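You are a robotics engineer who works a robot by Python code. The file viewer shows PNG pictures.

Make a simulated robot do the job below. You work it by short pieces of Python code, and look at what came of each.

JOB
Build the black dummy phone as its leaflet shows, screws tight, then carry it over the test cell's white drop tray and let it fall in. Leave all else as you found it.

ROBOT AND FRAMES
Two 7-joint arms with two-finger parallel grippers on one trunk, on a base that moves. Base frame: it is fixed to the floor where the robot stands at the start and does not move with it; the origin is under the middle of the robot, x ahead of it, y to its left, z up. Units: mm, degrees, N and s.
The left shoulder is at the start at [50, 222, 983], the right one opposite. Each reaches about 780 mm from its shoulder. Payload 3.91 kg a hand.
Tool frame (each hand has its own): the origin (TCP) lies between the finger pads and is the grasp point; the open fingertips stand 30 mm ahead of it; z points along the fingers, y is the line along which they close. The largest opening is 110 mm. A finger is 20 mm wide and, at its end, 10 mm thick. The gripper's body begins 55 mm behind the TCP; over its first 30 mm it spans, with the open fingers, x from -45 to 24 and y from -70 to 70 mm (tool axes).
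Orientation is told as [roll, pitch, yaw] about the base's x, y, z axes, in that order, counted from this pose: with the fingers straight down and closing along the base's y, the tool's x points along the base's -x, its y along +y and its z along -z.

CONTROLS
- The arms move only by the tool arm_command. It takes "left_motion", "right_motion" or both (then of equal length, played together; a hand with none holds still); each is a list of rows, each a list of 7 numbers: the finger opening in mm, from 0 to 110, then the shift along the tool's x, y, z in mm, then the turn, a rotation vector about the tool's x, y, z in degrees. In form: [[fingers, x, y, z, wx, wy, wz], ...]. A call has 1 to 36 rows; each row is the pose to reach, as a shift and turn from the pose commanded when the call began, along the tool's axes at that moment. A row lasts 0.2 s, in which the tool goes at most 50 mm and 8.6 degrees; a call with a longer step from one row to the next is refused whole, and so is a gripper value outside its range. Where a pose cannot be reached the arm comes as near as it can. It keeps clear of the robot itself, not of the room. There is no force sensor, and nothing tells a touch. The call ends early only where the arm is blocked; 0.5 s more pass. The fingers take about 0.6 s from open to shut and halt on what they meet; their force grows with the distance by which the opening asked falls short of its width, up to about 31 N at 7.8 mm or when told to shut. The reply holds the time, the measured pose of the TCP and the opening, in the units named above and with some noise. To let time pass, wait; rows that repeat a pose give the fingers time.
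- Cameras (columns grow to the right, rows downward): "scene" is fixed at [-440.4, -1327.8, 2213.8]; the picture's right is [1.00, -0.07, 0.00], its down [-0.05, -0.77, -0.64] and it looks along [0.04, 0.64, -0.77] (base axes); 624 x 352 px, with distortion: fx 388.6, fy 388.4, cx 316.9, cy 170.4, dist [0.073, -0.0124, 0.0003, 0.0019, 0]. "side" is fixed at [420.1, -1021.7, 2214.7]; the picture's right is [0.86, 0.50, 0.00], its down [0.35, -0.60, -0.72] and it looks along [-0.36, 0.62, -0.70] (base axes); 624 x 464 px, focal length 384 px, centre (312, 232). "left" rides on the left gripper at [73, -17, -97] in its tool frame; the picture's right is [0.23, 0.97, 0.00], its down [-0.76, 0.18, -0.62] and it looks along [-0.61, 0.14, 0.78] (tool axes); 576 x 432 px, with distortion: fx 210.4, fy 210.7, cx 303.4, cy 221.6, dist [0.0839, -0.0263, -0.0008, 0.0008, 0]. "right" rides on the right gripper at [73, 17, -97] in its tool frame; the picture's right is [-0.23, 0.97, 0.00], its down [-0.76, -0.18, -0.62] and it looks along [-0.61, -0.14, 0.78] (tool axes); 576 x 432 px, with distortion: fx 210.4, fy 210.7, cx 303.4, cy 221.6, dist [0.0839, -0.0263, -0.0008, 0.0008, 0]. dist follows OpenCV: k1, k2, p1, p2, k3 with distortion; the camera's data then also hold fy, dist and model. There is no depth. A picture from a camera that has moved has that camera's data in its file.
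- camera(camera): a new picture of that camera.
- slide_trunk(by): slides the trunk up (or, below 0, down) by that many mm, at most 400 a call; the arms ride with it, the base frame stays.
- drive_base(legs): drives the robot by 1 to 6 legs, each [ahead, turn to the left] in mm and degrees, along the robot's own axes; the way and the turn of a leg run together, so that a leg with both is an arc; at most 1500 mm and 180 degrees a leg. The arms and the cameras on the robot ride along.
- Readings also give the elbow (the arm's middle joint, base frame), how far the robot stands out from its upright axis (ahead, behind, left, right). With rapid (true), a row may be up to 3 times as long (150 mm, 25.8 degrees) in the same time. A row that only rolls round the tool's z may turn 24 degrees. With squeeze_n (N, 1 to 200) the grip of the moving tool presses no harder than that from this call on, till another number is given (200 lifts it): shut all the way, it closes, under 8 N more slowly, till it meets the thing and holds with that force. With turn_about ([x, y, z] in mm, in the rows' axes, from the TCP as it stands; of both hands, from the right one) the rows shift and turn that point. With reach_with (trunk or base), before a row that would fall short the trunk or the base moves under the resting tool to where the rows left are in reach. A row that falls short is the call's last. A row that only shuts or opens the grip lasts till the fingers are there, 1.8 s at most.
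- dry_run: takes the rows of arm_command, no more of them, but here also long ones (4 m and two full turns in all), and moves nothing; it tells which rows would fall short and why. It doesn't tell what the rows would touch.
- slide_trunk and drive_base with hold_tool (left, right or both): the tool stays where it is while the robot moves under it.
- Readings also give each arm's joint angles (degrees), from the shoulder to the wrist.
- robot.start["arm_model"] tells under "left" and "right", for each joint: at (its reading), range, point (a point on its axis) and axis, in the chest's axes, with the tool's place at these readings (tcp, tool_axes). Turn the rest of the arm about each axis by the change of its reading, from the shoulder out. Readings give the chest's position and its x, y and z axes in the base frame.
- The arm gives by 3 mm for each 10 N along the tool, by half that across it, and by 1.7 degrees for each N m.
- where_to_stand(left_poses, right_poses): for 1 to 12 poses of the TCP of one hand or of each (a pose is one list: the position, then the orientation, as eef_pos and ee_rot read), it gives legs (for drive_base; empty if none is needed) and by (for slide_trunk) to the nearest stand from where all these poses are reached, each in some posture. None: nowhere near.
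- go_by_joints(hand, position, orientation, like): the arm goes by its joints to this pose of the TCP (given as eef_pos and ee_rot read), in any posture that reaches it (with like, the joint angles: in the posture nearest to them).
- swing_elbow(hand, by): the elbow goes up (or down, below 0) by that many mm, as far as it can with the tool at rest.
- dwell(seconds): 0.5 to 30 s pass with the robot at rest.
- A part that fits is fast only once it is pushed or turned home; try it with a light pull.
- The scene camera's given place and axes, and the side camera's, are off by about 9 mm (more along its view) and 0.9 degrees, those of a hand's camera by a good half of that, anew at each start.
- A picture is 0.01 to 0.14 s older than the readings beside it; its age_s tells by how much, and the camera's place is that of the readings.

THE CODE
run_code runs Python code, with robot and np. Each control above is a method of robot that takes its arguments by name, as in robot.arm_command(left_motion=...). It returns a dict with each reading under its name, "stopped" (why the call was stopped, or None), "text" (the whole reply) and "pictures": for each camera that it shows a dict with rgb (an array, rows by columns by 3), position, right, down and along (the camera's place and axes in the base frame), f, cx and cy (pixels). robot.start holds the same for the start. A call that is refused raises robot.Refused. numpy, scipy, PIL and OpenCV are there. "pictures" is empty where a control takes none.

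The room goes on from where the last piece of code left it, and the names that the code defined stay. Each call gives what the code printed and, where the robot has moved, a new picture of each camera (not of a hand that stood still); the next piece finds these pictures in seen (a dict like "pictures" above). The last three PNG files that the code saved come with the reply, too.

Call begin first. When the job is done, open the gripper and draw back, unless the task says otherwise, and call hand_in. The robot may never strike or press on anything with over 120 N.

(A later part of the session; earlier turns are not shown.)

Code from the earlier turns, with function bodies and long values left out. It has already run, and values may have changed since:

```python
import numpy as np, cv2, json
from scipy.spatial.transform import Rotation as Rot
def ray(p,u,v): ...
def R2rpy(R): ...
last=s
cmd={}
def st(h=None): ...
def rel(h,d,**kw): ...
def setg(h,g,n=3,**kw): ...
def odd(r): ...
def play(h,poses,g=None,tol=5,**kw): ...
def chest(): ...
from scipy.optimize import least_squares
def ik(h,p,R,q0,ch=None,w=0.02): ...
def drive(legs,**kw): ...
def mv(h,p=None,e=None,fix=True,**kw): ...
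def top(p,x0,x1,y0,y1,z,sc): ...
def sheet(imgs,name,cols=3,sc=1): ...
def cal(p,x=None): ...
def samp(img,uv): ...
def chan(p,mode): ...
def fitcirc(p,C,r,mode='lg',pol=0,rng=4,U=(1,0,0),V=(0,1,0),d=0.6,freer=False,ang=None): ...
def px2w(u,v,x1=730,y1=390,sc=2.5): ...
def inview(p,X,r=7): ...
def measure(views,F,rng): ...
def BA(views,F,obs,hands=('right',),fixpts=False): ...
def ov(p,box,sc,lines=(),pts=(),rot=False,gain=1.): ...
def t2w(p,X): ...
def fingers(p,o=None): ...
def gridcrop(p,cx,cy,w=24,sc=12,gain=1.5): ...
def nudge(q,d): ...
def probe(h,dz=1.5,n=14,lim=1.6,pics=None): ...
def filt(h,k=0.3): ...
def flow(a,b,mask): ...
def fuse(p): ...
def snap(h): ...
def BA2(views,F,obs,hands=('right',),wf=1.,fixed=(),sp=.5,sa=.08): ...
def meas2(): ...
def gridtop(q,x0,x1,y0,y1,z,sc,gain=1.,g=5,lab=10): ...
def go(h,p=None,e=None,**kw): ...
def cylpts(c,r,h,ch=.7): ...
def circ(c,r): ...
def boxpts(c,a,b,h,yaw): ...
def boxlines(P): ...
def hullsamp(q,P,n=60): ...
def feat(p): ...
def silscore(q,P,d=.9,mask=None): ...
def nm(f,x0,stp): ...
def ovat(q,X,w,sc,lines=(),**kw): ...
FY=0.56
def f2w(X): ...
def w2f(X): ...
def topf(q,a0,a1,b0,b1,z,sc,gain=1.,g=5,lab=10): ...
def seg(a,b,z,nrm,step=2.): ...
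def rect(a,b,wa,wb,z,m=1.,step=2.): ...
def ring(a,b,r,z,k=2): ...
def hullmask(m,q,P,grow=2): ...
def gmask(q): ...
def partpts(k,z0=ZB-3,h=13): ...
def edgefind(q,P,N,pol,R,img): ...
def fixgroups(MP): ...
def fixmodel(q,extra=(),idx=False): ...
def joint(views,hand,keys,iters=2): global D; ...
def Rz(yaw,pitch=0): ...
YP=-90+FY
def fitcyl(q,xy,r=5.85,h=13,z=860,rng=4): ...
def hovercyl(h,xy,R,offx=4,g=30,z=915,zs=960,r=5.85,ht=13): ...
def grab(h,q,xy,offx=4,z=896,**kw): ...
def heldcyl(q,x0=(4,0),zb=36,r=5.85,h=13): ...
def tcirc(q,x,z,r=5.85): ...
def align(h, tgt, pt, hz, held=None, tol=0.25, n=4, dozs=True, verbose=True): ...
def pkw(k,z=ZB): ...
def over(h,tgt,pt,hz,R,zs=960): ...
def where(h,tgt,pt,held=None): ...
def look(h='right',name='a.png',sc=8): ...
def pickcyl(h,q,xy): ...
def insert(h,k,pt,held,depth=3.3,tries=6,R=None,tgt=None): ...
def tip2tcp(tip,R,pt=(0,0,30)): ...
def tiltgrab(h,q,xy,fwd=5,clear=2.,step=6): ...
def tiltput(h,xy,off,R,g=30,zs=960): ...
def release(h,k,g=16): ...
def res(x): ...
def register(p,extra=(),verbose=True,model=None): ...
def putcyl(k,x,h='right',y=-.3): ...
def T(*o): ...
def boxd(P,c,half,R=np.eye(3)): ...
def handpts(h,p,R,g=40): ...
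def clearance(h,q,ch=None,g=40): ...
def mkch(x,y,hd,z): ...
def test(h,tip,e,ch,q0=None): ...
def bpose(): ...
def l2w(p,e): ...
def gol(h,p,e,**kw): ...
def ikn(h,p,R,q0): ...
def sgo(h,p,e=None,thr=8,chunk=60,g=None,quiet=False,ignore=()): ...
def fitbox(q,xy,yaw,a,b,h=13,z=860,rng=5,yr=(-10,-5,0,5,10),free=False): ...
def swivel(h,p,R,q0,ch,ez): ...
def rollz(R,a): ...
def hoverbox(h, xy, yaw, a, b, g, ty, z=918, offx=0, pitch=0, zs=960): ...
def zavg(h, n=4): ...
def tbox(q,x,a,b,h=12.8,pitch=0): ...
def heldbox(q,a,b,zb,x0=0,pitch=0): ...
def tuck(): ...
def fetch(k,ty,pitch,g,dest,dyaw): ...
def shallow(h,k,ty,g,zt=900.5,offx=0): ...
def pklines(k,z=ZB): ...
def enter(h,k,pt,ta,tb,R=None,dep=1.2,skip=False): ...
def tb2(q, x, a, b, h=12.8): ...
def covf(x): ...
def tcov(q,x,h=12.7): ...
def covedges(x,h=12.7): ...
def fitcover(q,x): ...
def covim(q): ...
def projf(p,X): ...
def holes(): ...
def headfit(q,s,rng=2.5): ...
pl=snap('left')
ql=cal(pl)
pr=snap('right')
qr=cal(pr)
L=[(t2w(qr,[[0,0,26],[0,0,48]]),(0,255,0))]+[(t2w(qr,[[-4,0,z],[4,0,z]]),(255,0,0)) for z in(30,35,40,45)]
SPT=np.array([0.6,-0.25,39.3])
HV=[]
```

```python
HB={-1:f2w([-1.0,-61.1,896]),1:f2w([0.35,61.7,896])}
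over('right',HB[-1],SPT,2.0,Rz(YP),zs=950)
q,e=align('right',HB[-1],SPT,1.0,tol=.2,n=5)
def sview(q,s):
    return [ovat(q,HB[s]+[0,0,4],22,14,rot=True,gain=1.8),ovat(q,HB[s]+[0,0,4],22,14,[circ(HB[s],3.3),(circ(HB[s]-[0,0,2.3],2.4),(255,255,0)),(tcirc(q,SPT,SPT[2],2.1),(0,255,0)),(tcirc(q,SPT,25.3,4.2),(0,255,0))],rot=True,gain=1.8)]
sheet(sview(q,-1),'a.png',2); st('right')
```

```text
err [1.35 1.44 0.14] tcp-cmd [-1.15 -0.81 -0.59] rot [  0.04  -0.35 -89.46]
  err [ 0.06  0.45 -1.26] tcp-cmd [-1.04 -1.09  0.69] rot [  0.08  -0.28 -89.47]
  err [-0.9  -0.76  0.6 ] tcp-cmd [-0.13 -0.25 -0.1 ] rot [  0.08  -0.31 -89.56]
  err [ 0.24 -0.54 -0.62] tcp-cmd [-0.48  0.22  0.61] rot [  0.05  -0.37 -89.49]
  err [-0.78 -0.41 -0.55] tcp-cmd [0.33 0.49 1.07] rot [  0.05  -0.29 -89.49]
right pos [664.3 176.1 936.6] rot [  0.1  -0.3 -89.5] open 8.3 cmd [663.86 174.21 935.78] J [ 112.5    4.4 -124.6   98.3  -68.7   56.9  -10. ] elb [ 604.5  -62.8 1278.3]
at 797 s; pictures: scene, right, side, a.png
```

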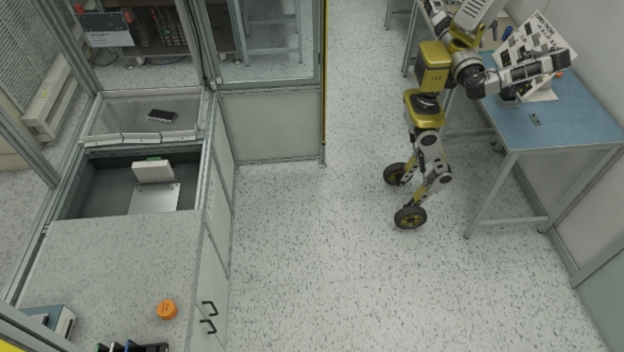

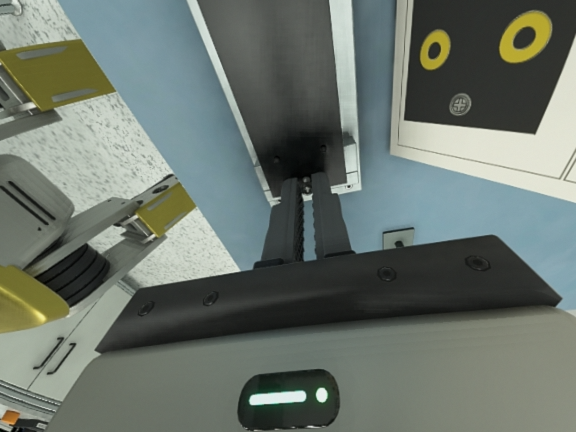

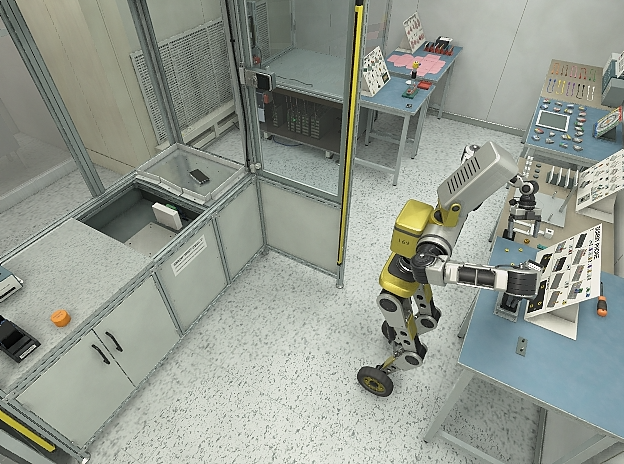

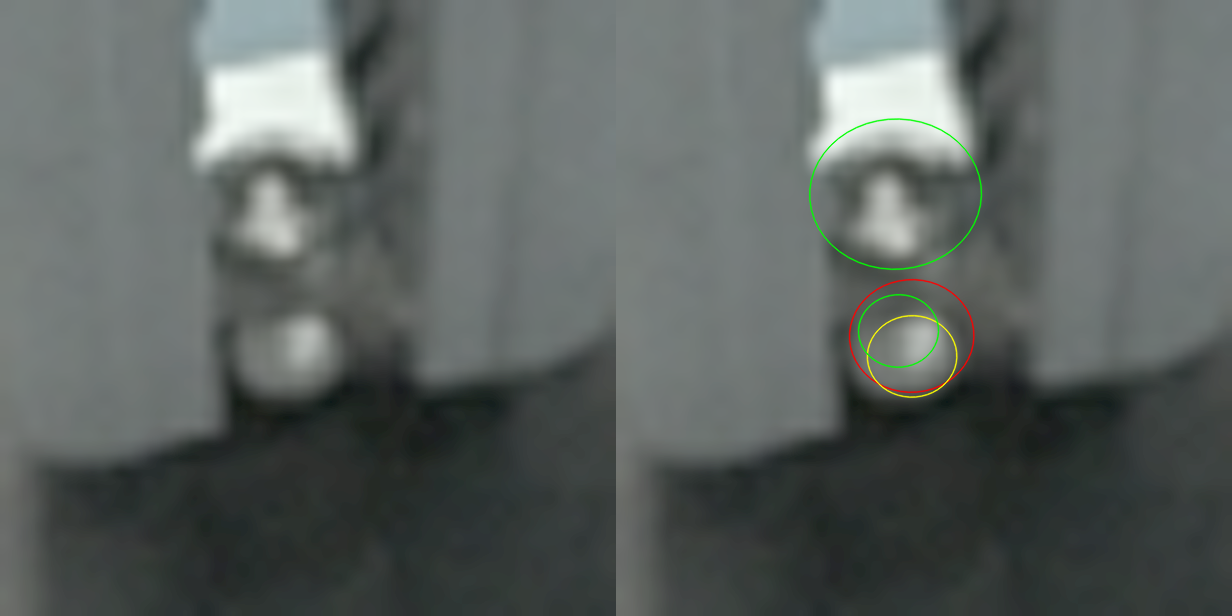

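```python
rel('right',[-0.55,-0.25,-2.5],step=1); q,e=where('right',HB[-1],SPT); I=sview(q,-1)[1:]
rel('right',[0,0,-2],step=.7); q,e=where('right',HB[-1],SPT); I+=sview(q,-1)[1:]
rel('right',[0,0,-1.5],step=.5); q,e=where('right',HB[-1],SPT); I+=sview(q,-1)[1:]
sheet(I,'a.png',3,sc=.8)
```

```text
at [-0.55 -0.88 -0.15] cmd [-0.14 -0.26 -2.02] rot [  0.1   -0.31 -89.55] [0.1, -0.3, -89.6] 8.3
  at [-0.44 -0.86 -2.45] cmd [-0.14 -0.26 -4.02] rot [  0.04  -0.33 -89.49] [0.1, -0.3, -89.5] 8.3
  at [-0.48  0.33 -3.13] cmd [-0.14 -0.26 -5.52] rot [  0.1   -0.31 -89.51] [0.1, -0.3, -89.5] 8.3
at 799 s; pictures: scene, right, side, a.png
```

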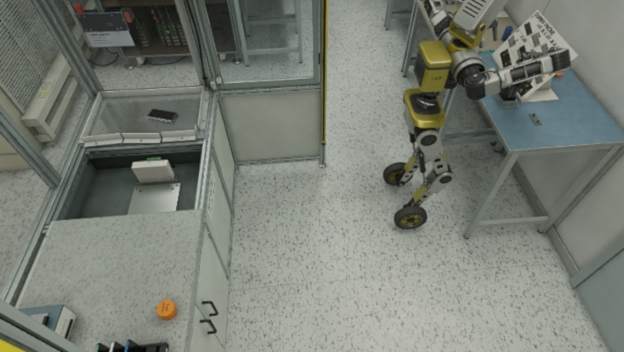

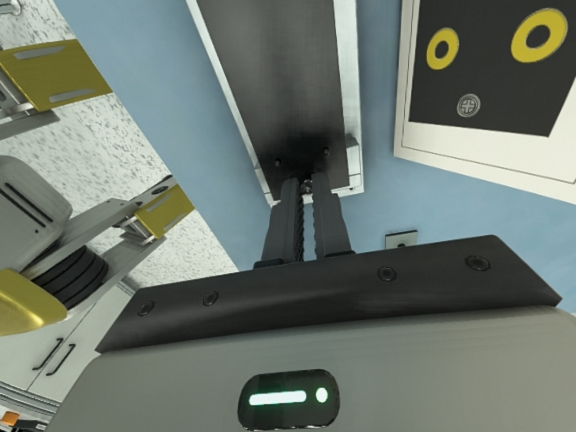

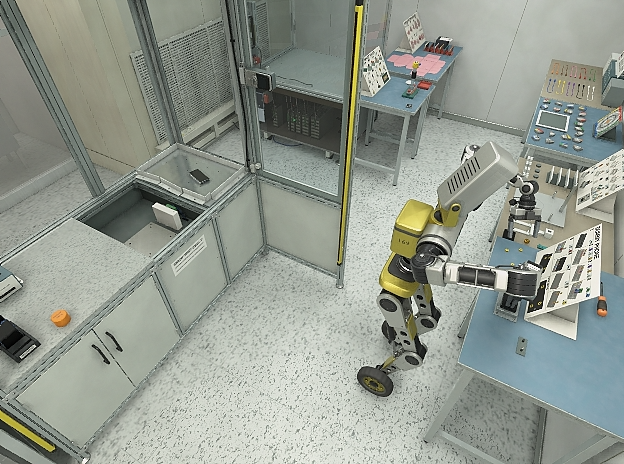

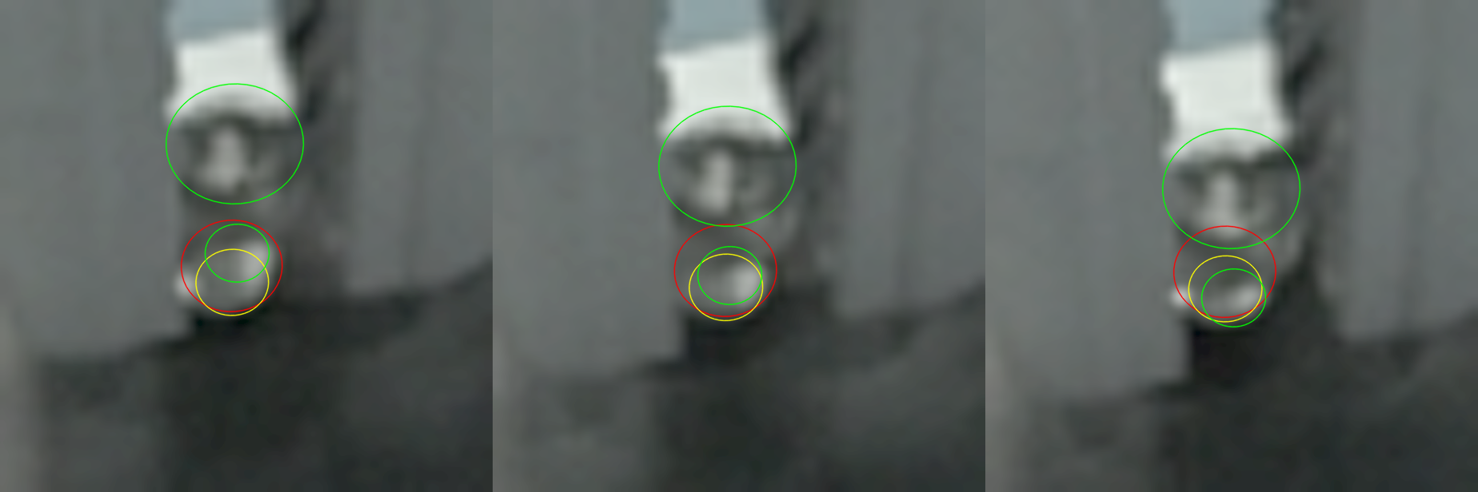

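```python
PN=np.array([-265,0,143.]); PN/=np.linalg.norm(PN); P0=np.array([732,0,862.])
def cast(q,uv):
    out=[]
    for u,v in uv:
        o,r=ray(q,u,v); best=None
        X=o+r*((P0-o)@PN)/(r@PN)
        if (X-o)@r>0 and 175<X[1]<583 and 866<X[2]<1120: best=X
        if best is None and r[2]<0:
            X=o+r*(896-o[2])/r[2]; f=w2f(X)
            if abs(f[0])<31 and abs(f[1])<72: best=X
            else:
                X=o+r*(863-o[2])/r[2]; f=w2f(X)
                if abs(f[0])<42 and abs(f[1])<86: X=o+r*(875-o[2])/r[2]
                if 546<X[0]<1098 and -140<X[1]<620: best=X
        out.append(best if best is not None else [np.nan]*3)
    return np.array(out)
def dpose(qref,p,verbose=False):
    q0=cal(p); g0=cv2.cvtColor(qref['rgb'],cv2.COLOR_RGB2GRAY); g1=cv2.cvtColor(p['rgb'],cv2.COLOR_RGB2GRAY)
    m=(gmask(qref)==0)&(gmask(q0)==0); m=cv2.erode(m.astype(np.uint8),np.ones((17,17),np.uint8)); m[:8]=0
    uv=cv2.goodFeaturesToTrack(g0,300,.01,6,mask=m)[:,0]; X=cast(qref,uv); ok=np.isfinite(X[:,0]); uv=uv[ok]; X=X[ok]
    u1=projf(q0,X).astype(np.float32)
    u1,s,er=cv2.calcOpticalFlowPyrLK(g0,g1,uv.astype(np.float32),u1,winSize=(11,11),maxLevel=1,flags=cv2.OPTFLOW_USE_INITIAL_FLOW,criteria=(3,50,.001))
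    ok=s[:,0]>0; X=X[ok]; u1=u1[ok]
    f=lambda d:np.r_[(projf(nudge(q0,d),X)-u1).ravel()/.25,d[:3]/2,d[3:6]/.08]
    o=least_squares(f,np.zeros(6),loss='soft_l1'); o=least_squares(f,o.x,loss='cauchy')
    q=nudge(q0,o.x)
    if verbose: print('n',len(X),'mad',np.median(np.abs(o.fun[:-6]))*.25)
    return q
QR=q
def wh(h,tgt,pt,ref=None):
    p=snap(h); q=dpose(ref or QR,p); e=t2w(q,pt)[0]-tgt; c=cmd[h][0]+cmd[h][1]@pt-tgt
    print('  at',e,'cmd',c,'lag',round(e[2]-c[2],2),'read',cal(p)['tcp'][0]-cmd[h][0],R2rpy(q['tcp'][1]),last[h+'_opening']); return q,e
q,e=wh('right',HB[-1],SPT)
for i in range(2):
    rel('right',[0,0,-1],step=.5); q,e=wh('right',HB[-1],SPT)
sheet(sview(q,-1),'a.png',2)
```

```text
at [-0.48  0.33 -3.12] cmd [-0.14 -0.26 -5.52] lag 2.4 read [-0.03  1.01  3.07] [  0.09  -0.31 -89.51] 8.3
  at [-0.36 -0.07 -4.48] cmd [-0.14 -0.26 -6.52] lag 2.04 read [0.24 0.27 0.61] [  0.06  -0.26 -89.54] 8.3
  at [-0.11 -0.3  -5.8 ] cmd [-0.14 -0.26 -7.52] lag 1.72 read [0.16 0.58 1.42] [  0.02  -0.28 -89.57] 8.3
at 801 s; pictures: scene, side, a.png
```

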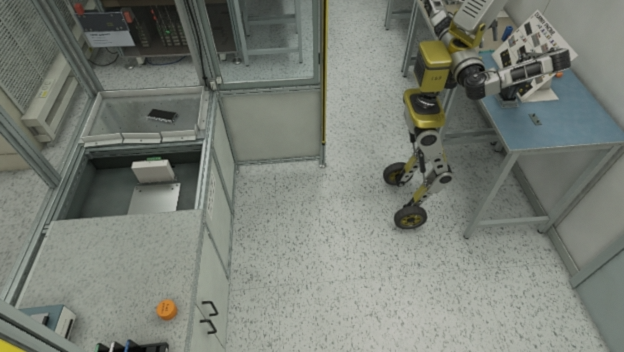

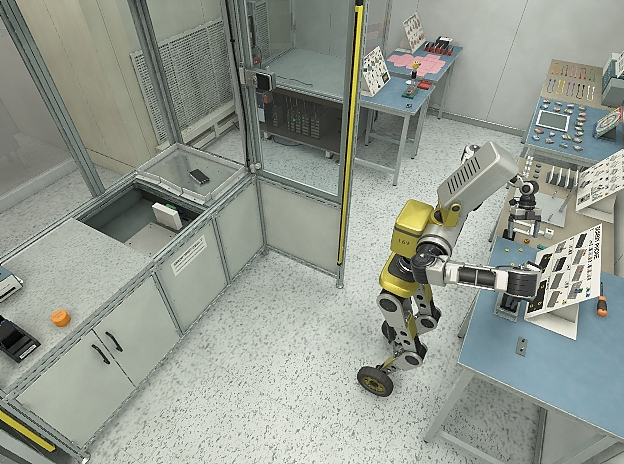

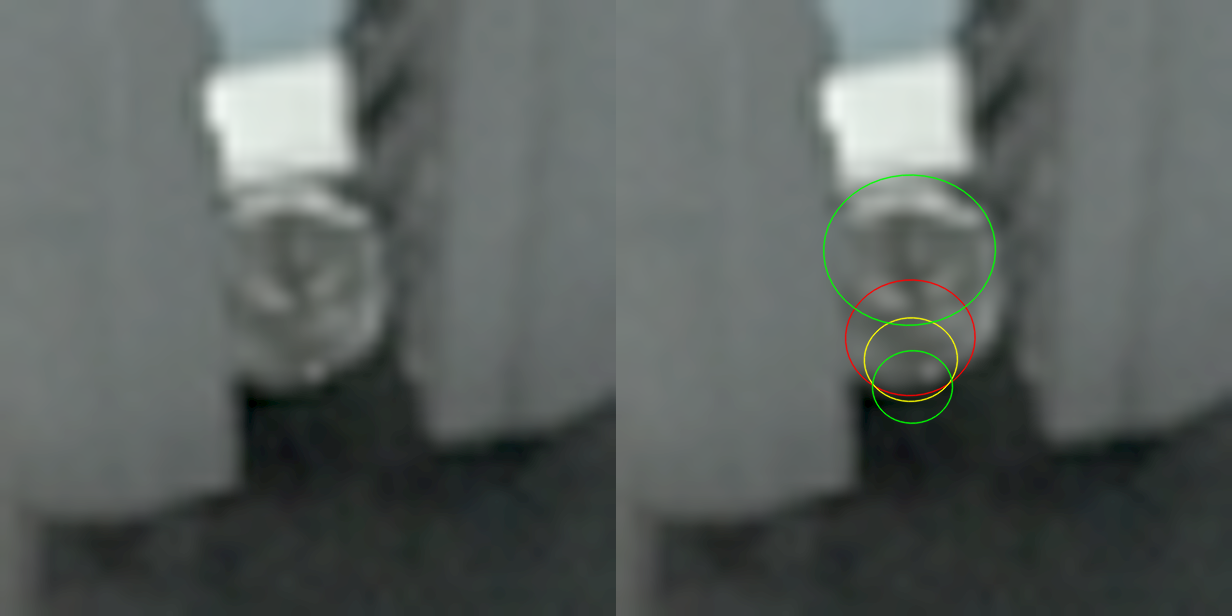

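```python
for i in range(3):
    rel('right',[0,0,-1],step=.5); q,e=wh('right',HB[-1],SPT)
    if e[2]-(cmd['right'][0][2]-39.3-896)>3.2: break
sheet(sview(q,-1),'a.png',2)
```

```text
at [-0.17 -0.24 -5.83] cmd [-0.14 -0.26 -8.52] lag 2.69 read [0.14 0.58 2.36] [  0.09  -0.26 -89.59] 8.3
  at [-0.17 -0.17 -5.87] cmd [-0.14 -0.26 -9.52] lag 3.65 read [0.13 0.66 3.32] [  0.11  -0.3  -89.6 ] 8.3
at 802 s; pictures: scene, side, a.png
```

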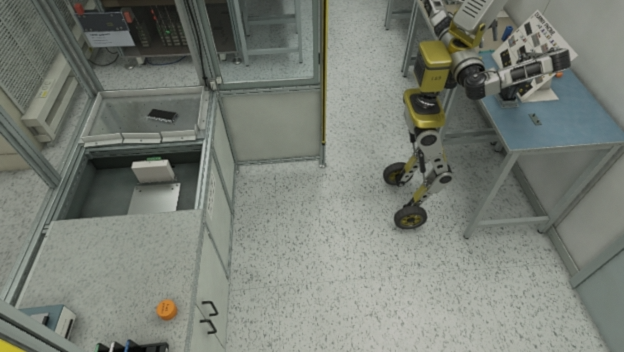

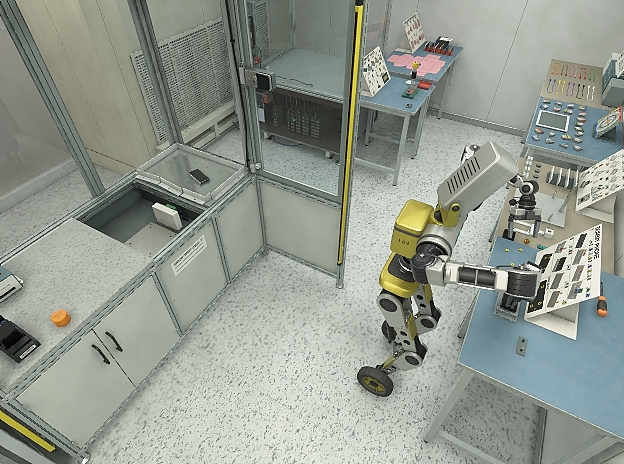

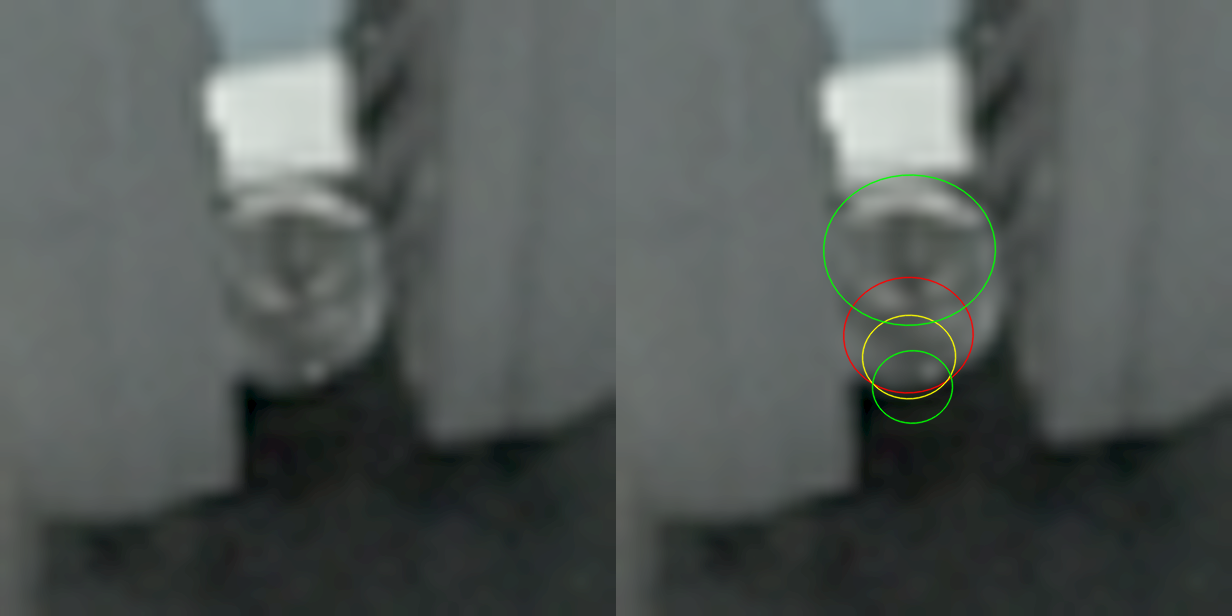

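```python
def spin(h,ang,pt=(0,0,0),dz=0,g=None,st_=8,**kw):
    p0,R0=cmd[h]; pt=np.array([pt[0],pt[1],0.]); c=p0+R0@pt; n=int(np.ceil(abs(ang)/st_)); P=[]
    for i in range(1,n+1):
        R=rollz(R0,ang*i/n); P.append((c-R@pt+R0[:,2]*dz*i/n,R))
    return play(h,P,g,tol=8,**kw)
rel('right',[0,0,.5],step=.5)
spin('right',150,SPT); st('right')
q=register(snap('right')); print(t2w(q,SPT)[0]-HB[-1]); sheet(sview(q,-1),'a.png',2)
```

```text
right pos [662.7 175.8 928.7] rot [ -0.4   0.2 120.5] open 8.3 cmd [662.54 174.95 926.28] J [ 119.7   -2.5 -134.7   98.7  -57.6   45.8  135.2] elb [ 592.   -27.6 1311.5]
reg [ 0.03 -0.54 -0.01 -0.01  0.   -0.01 -0.35  0.1 ] n 94 mad 0.11 tcp [662.53 175.67 928.47]
[ 0.23  0.6  -6.82]
at 806 s; pictures: scene, right, side, a.png
```

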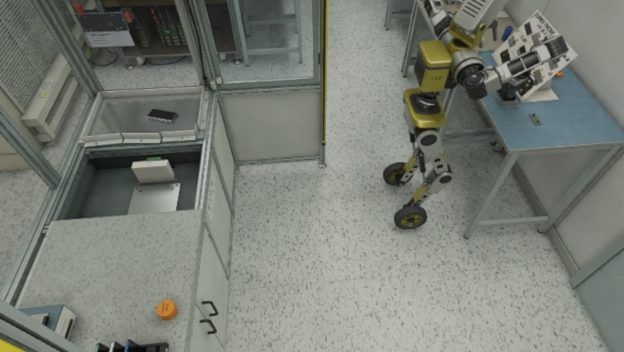

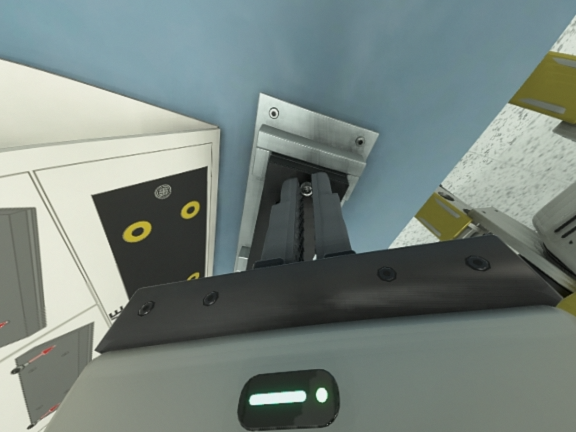

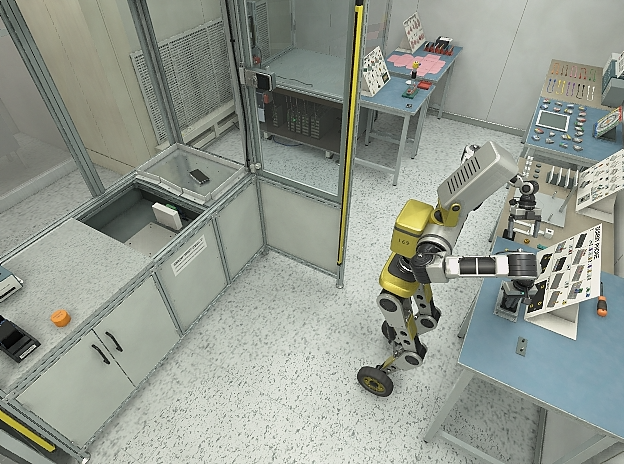

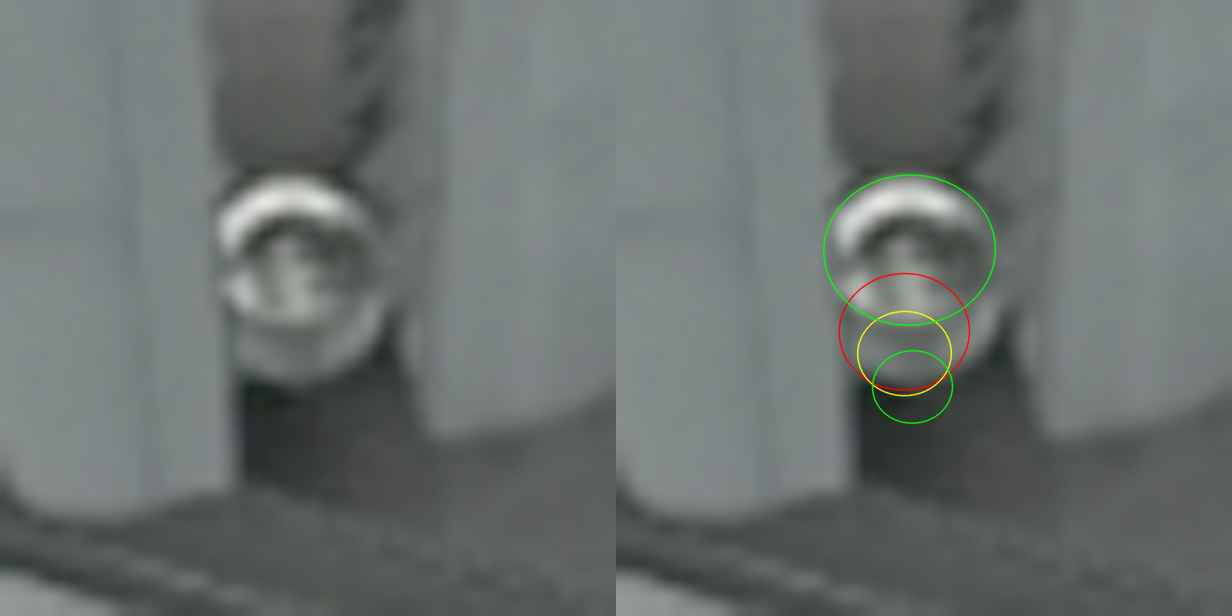

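```python
rel('right',[0,0,1.2],step=.6)
setg('right',18,2)
spin('right',-150,st_=22); st('right')
p=snap('right'); q=register(p); q2=dpose(QR,p,True); print(t2w(q,[0,0,30])[0]-HB[-1],t2w(q2,[0,0,30])[0]-HB[-1])
def hview(q,s,zt,w=20,sc=15):
    c=HB[s]; return [ovat(q,c+[0,0,zt-2],w,sc,rot=True,gain=1.6),ovat(q,c+[0,0,zt-2],w,sc,[circ(c+[0,0,zt],3.7),(circ(c+[0,0,zt-4],4.2),(255,255,0))],rot=True,gain=1.6)]
sheet(hview(q2,-1,7.5),'a.png',2)
```

```text
right pos [663.8 175.5 928.8] rot [  0.3   0.  -89. ] open 18.6 cmd [662.54 174.95 927.48] J [ 106.     7.8 -118.5   98.6  -76.8   62.4   -7.2] elb [ 615.2  -79.1 1245.5]
reg [ 0.04 -0.   -0.24 -0.   -0.   -0.01 -0.35  0.07] n 66 mad 0.07 tcp [662.39 174.97 928.74]
n 54 mad 0.3145566166445519
[-0.67  0.29  2.74] [-0.62  0.63  2.89]
at 809 s; pictures: scene, right, side, a.png
```

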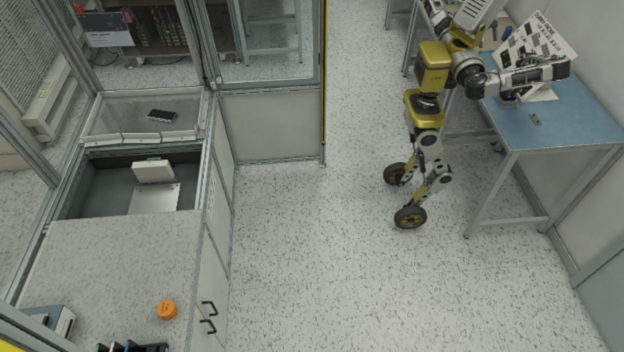

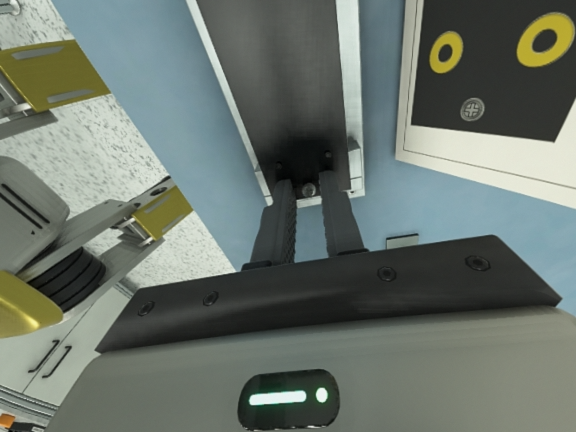

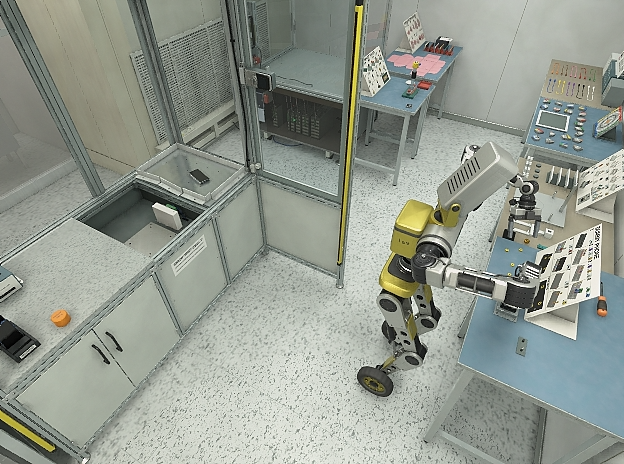

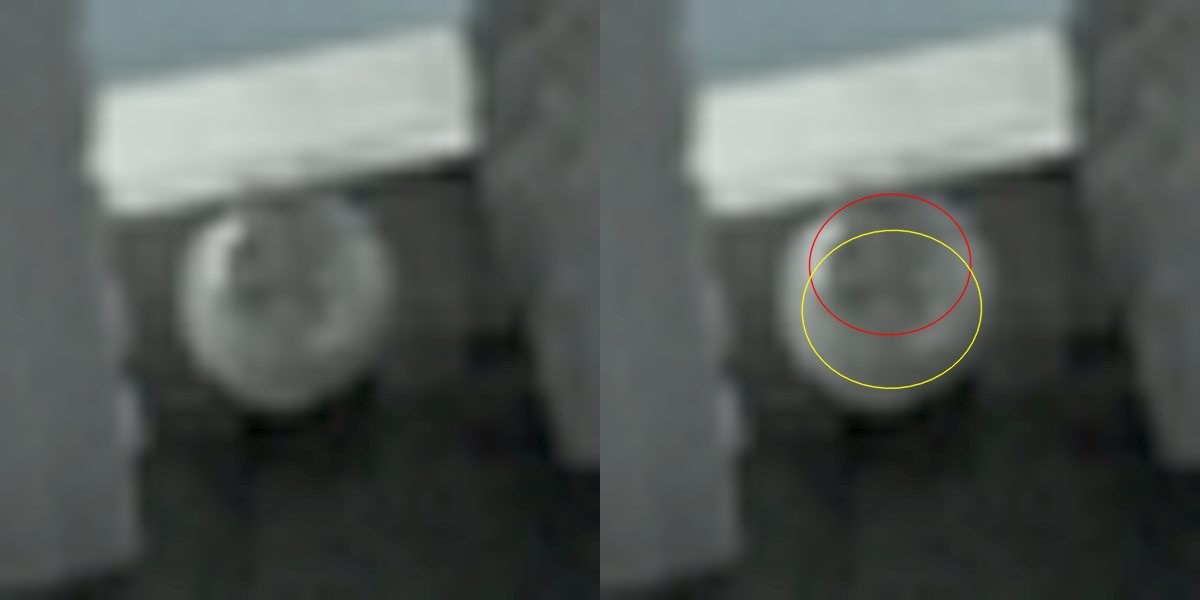

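```python
spin('right',-140,st_=22); filt('right'); st('right')
HC=HB[-1]+[0.2,0.1,0]
q,e=align('right',HC,[0,-.2,30],2.3,tol=.3,n=3)
QA=q; I=hview(q,-1,7)[:1]
setg('right',0,2,squeeze_n=20); q,e=wh('right',HC,[0,-.2,30],QA)
rel('right',[0,0,-1],step=1); q,e=wh('right',HC,[0,-.2,30],QA); I+=hview(q,-1,7)[:1]
spin('right',290,st_=15); st('right')
q=register(snap('right')); print(t2w(q,[0,-.2,30])[0]-HC, cmd['right'][0][2]-926); I+=hview(q,-1,7)[:1]
sheet(I,'a.png',3,sc=.8)
```

```text
right pos [661.6 176.5 928.9] rot [-0.2 -0.2 50.5] open 18.6 cmd [662.26 175.41 927.91] J [ 100.3   10.5 -111.8   98.8  -82.7   68.9 -145.3] elb [ 620.3  -88.3 1221.5]
  err [ 0.99 -0.77 -0.57] tcp-cmd [-0.14  0.27  0.97] rot [-0.17 -0.18 50.41]
  err [-0.13 -0.32  0.45] tcp-cmd [0.12 0.47 0.43] rot [-0.19 -0.21 50.49]
  err [-0.15 -0.26  0.48] tcp-cmd [0.25 0.68 0.02] rot [-0.18 -0.21 50.47]
  at [0.52 0.2  1.75] cmd [-0.16 -0.47  1.8 ] lag -0.05 read [0.62 0.93 0.15] [-0.18 -0.18 50.46] 7.7
  at [0.54 0.18 1.74] cmd [-0.16 -0.47  0.8 ] lag 0.93 read [0.04 1.1  1.51] [-0.2  -0.25 50.44] 7.7
right pos [663.6 174.7 928.2] rot [ -0.5   0.2 120.3] open 7.7 cmd [662.99 174.48 926.8 ] J [ 118.2   -1.  -133.1   98.9  -60.5   47.4  137. ] elb [ 592.6  -34.2 1305.1]
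reg [-0.26 -0.18 -0.15 -0.01  0.01  0.   -0.33  0.08] n 92 mad 0.1 tcp [662.78 174.37 928.03]
[-0.14 -0.27  2.04] 0.8020378936787438
at 818 s; pictures: scene, right, side, a.png
```

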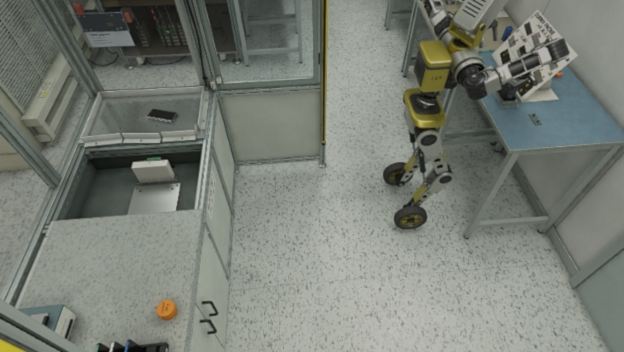

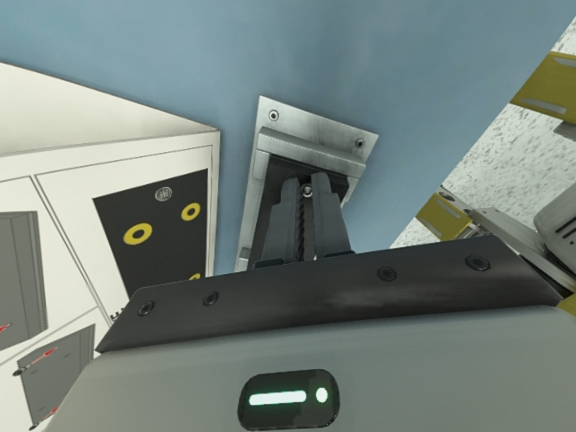

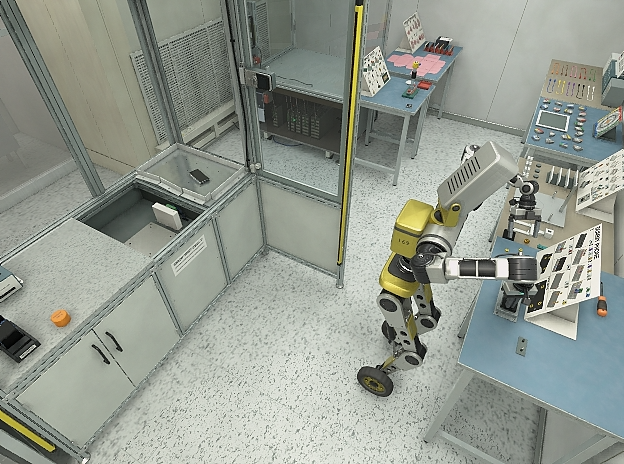

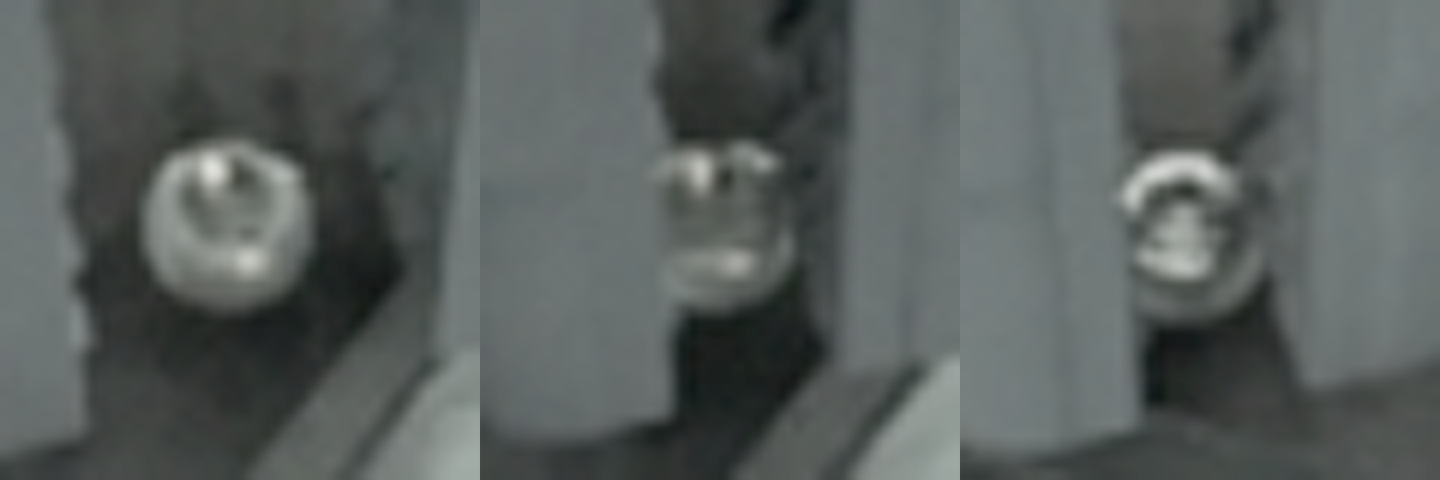

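```python
def cycle(s,QA,sq=20,push=1.2,ang=290,tipz=1.6,back=290):
    h='right'
    rel(h,[0,0,1.0],step=1); setg(h,17,1); spin(h,-back,st_=23)
    filt(h,.2)
    for i in range(3):
        q=dpose(QA,snap(h)); e=HC+[0,0,tipz]-t2w(q,[0,-.2,30])[0]
        if np.hypot(*e[:2])<.45 and abs(e[2])<.6 or i==2: break
        rel(h,e*.8,step=2)
    setg(h,0,1,squeeze_n=sq); o=last[h+'_opening']; rel(h,[0,0,-push],step=1.2)
    qa=dpose(QA,snap(h))
    spin(h,ang,st_=15); q2=register(snap(h),verbose=False)
    print('e',e,'open',o,last[h+'_opening'],'z0',round(t2w(qa,[0,0,30])[0][2]-896,2),'z1',round(t2w(q2,[0,0,30])[0][2]-896,2),'cmd',round(cmd[h][0][2]-926,2),'J',last[h+'_joint angles'][-1],last[h+'_elbow'])
    return q,qa,q2
CY=[cycle(-1,QA) for i in range(3)]
sheet([hview(QA,-1,7)[1]]+[hview(c[0],-1,7)[1] for c in CY]+[hview(QA,-1,7)[0]]+[hview(c[2],-1,7)[0] for c in CY],'a.png',4,sc=.65)
```

```text
e [-0.05  0.09 -0.57] open 8.1 8.1 z0 1.36 z1 0.9 cmd -0.02 J 137.3 [595.7, -40.7, 1299.1]
e [-0.04  0.27 -0.81] open 7.6 7.4 z0 2.55 z1 2.06 cmd 0.56 J 140.3 [605.5, -52.7, 1285.3]
e [ 0.18 -0.2  -0.28] open 7.4 7.4 z0 1.95 z1 1.9 cmd 0.77 J 140.0 [606.5, -51.2, 1284.0]
at 849 s; pictures: scene, side, a.png
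```

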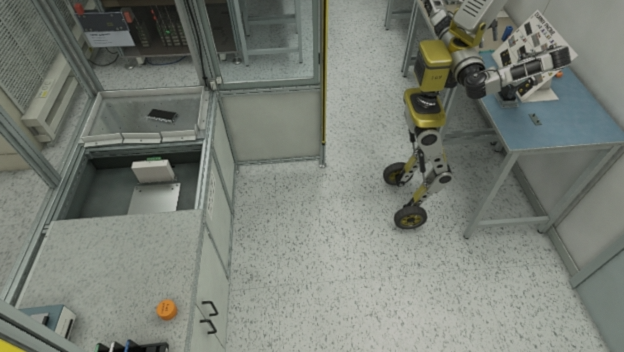

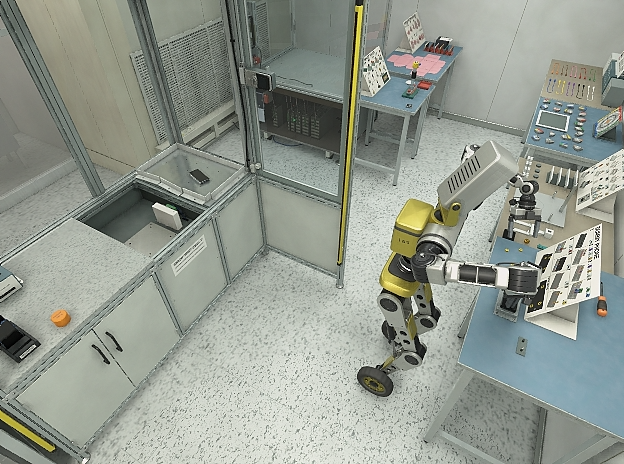

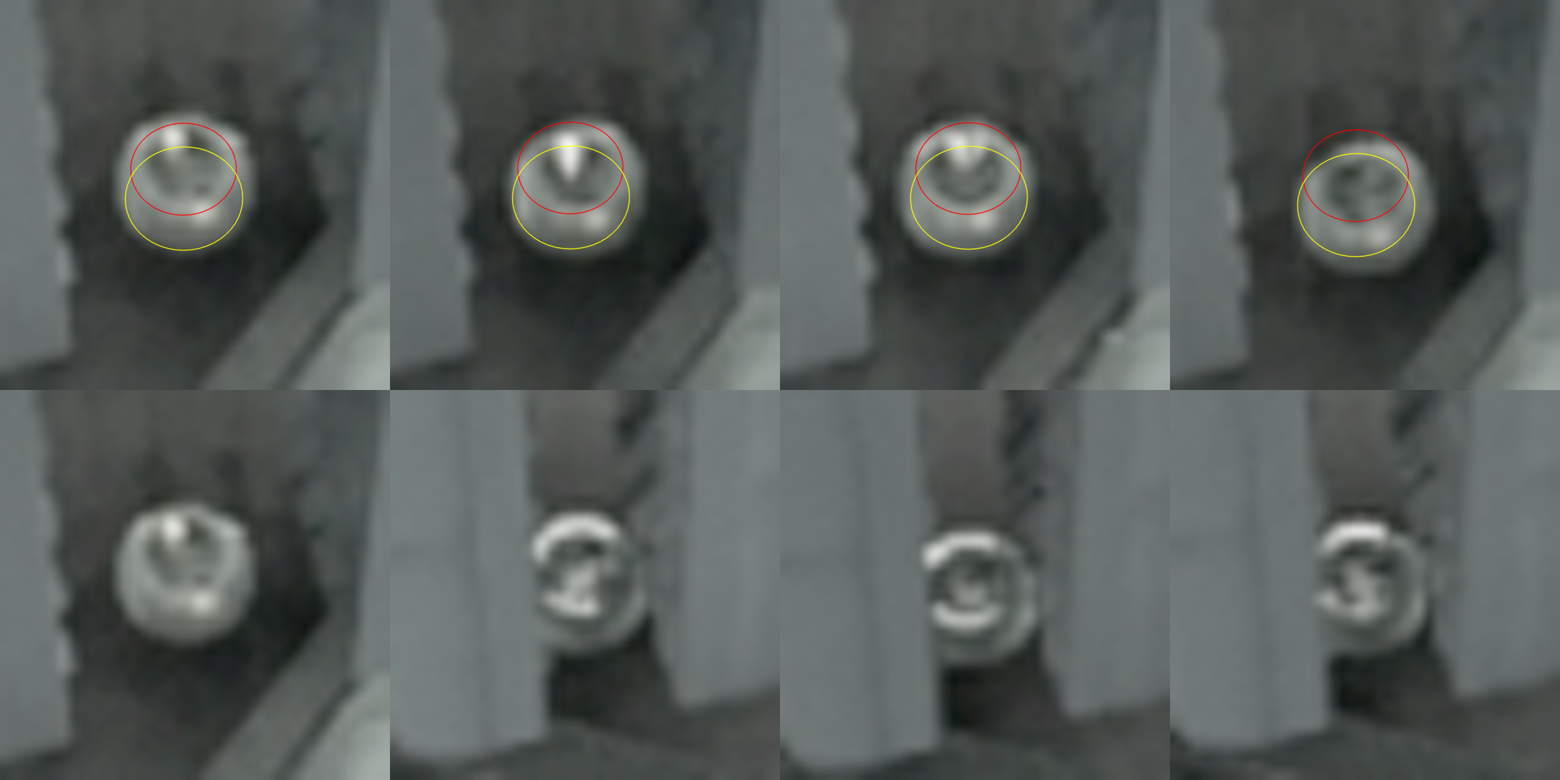

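```python
rel('right',[0,0,1],step=1); setg('right',18,1); rel('right',[0,0,25],step=10); spin('right',-240,st_=23,g=70); filt('right')
def lowview(s,pitch=-45):
    b=-61 if s<0 else 61
    R=Rz(FY,pitch); go('right',f2w([-15,b-10,945]),R,g=90); go('right',f2w([-12,b-10,932]),R,step=10)
    return register(snap('right'))
q=lowview(-1); LV=[q]
sheet(hview(q,-1,4.5,24,13),'a.png',2)
```

```text
reg [-0.18 -0.76 -0.17  0.01  0.01 -0.04 -0.34  0.11] n 63 mad 0.17 tcp [652.17 164.56 932.56]
at 856 s; pictures: scene, right, side, a.png
```

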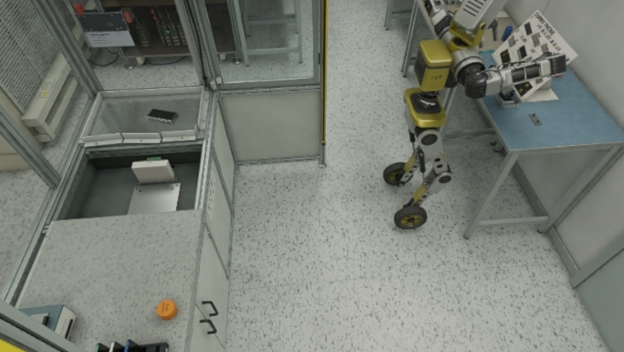

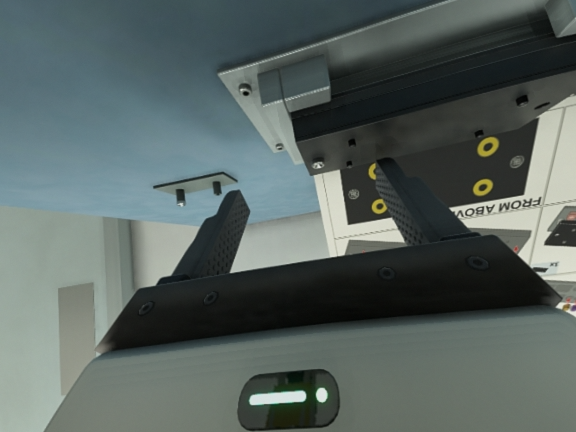

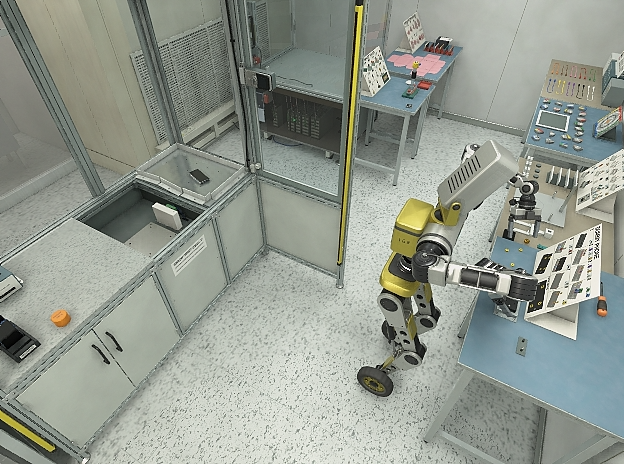

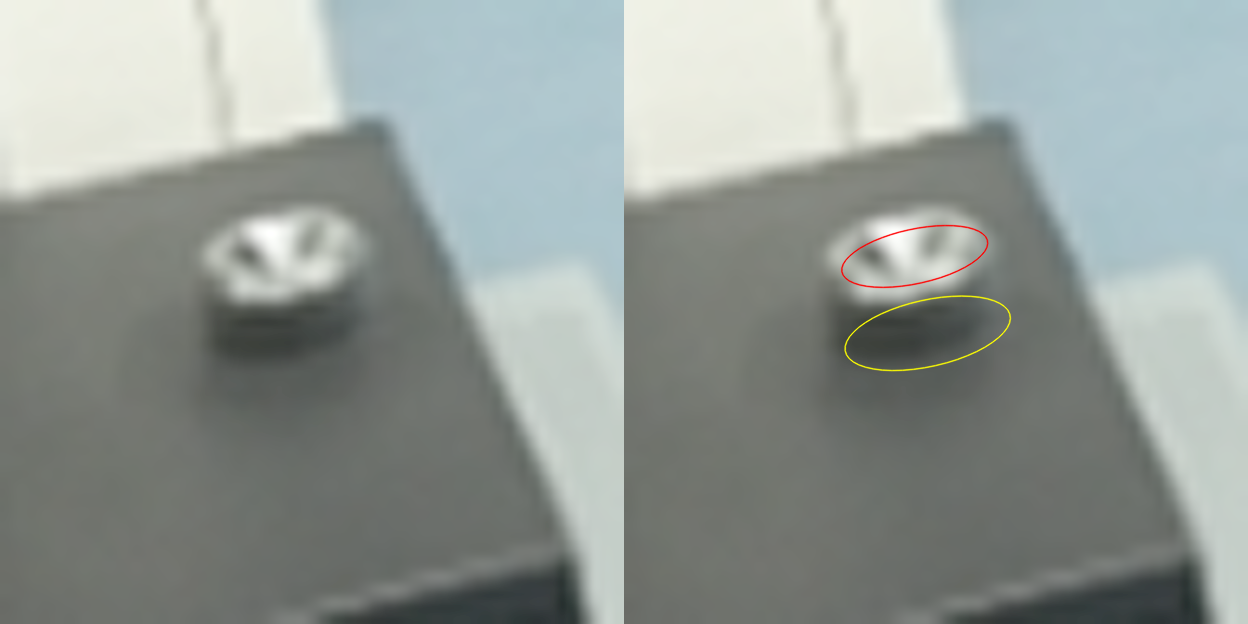

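```python
def topview(s,z=900.3):
    b=-61 if s<0 else 61
    if cmd['right'][0][2]<944: go('right',[*cmd['right'][0][:2],945],step=15)
    go('right',f2w([-17,b-73,945]),Rz(YP),g=60); go('right',f2w([-17,b-73,934]),Rz(YP),step=10)
    q=register(snap('right'),verbose=False); im=topf(q,-9,7,b-8,b+8,z,25,1.,g=5,lab=5); go('right',[*cmd['right'][0][:2],945],step=15); return q,im
go('right',f2w([-15,-71,960]),step=15); go('right',f2w([-15,-71,960]),Rz(FY))
TV=[topview(-1)]
go('right',HC+[0,0,45],Rz(YP),g=17); spin('right',-140,st_=23); go('right',HC+[0,0,31.5],step=6)
def centre(QA,tipz,n=4):
    h='right'
    for i in range(n):
        q=dpose(QA,snap(h)); e=HC+[0,0,tipz]-t2w(q,[0,-.2,30])[0]
        if np.hypot(*e[:2])<.5 and abs(e[2])<.4 or i==n-1: break
        rel(h,e*.8,step=2)
    print('centre err',e); return q
q=centre(QA,.7); setg('right',0,1,squeeze_n=200); print(last['right_opening'])
I=[]
for i in range(8):
    spin('right',35,st_=12); p=snap('right'); q=register(p,verbose=False)
    print(i,'yawlag',Rot.from_matrix(cmd['right'][1].T@q['tcp'][1]).as_rotvec(degrees=True),'z',round(t2w(q,[0,0,30])[0][2]-896,2),last['right_opening'])
    I.append(ovat(q,t2w(q,[0,0,27])[0],12,16,rot=True,gain=1.5))
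sheet(I,'a.png',4); sheet([TV[0][1]],'b.png',1)
```

```text
centre err [-0.29  0.09  0.48]
8.0
0 yawlag [-0.06  0.01 -0.08] z 0.93 8.0
1 yawlag [ 0.   -0.05 -0.15] z 1.02 8.0
2 yawlag [-0.02 -0.01 -0.  ] z 1.67 8.0
3 yawlag [-0.07  0.04 -0.14] z 1.25 7.6
4 yawlag [-0.19  0.19  0.2 ] z 1.17 7.7
5 yawlag [-0.1   0.04 -0.14] z 0.87 8.1
6 yawlag [ 0.23 -0.05  0.08] z 0.81 7.8
7 yawlag [ 0.1  -0.08 -0.23] z 0.38 7.8
at 876 s; pictures: scene, right, side, a.png, b.png
```

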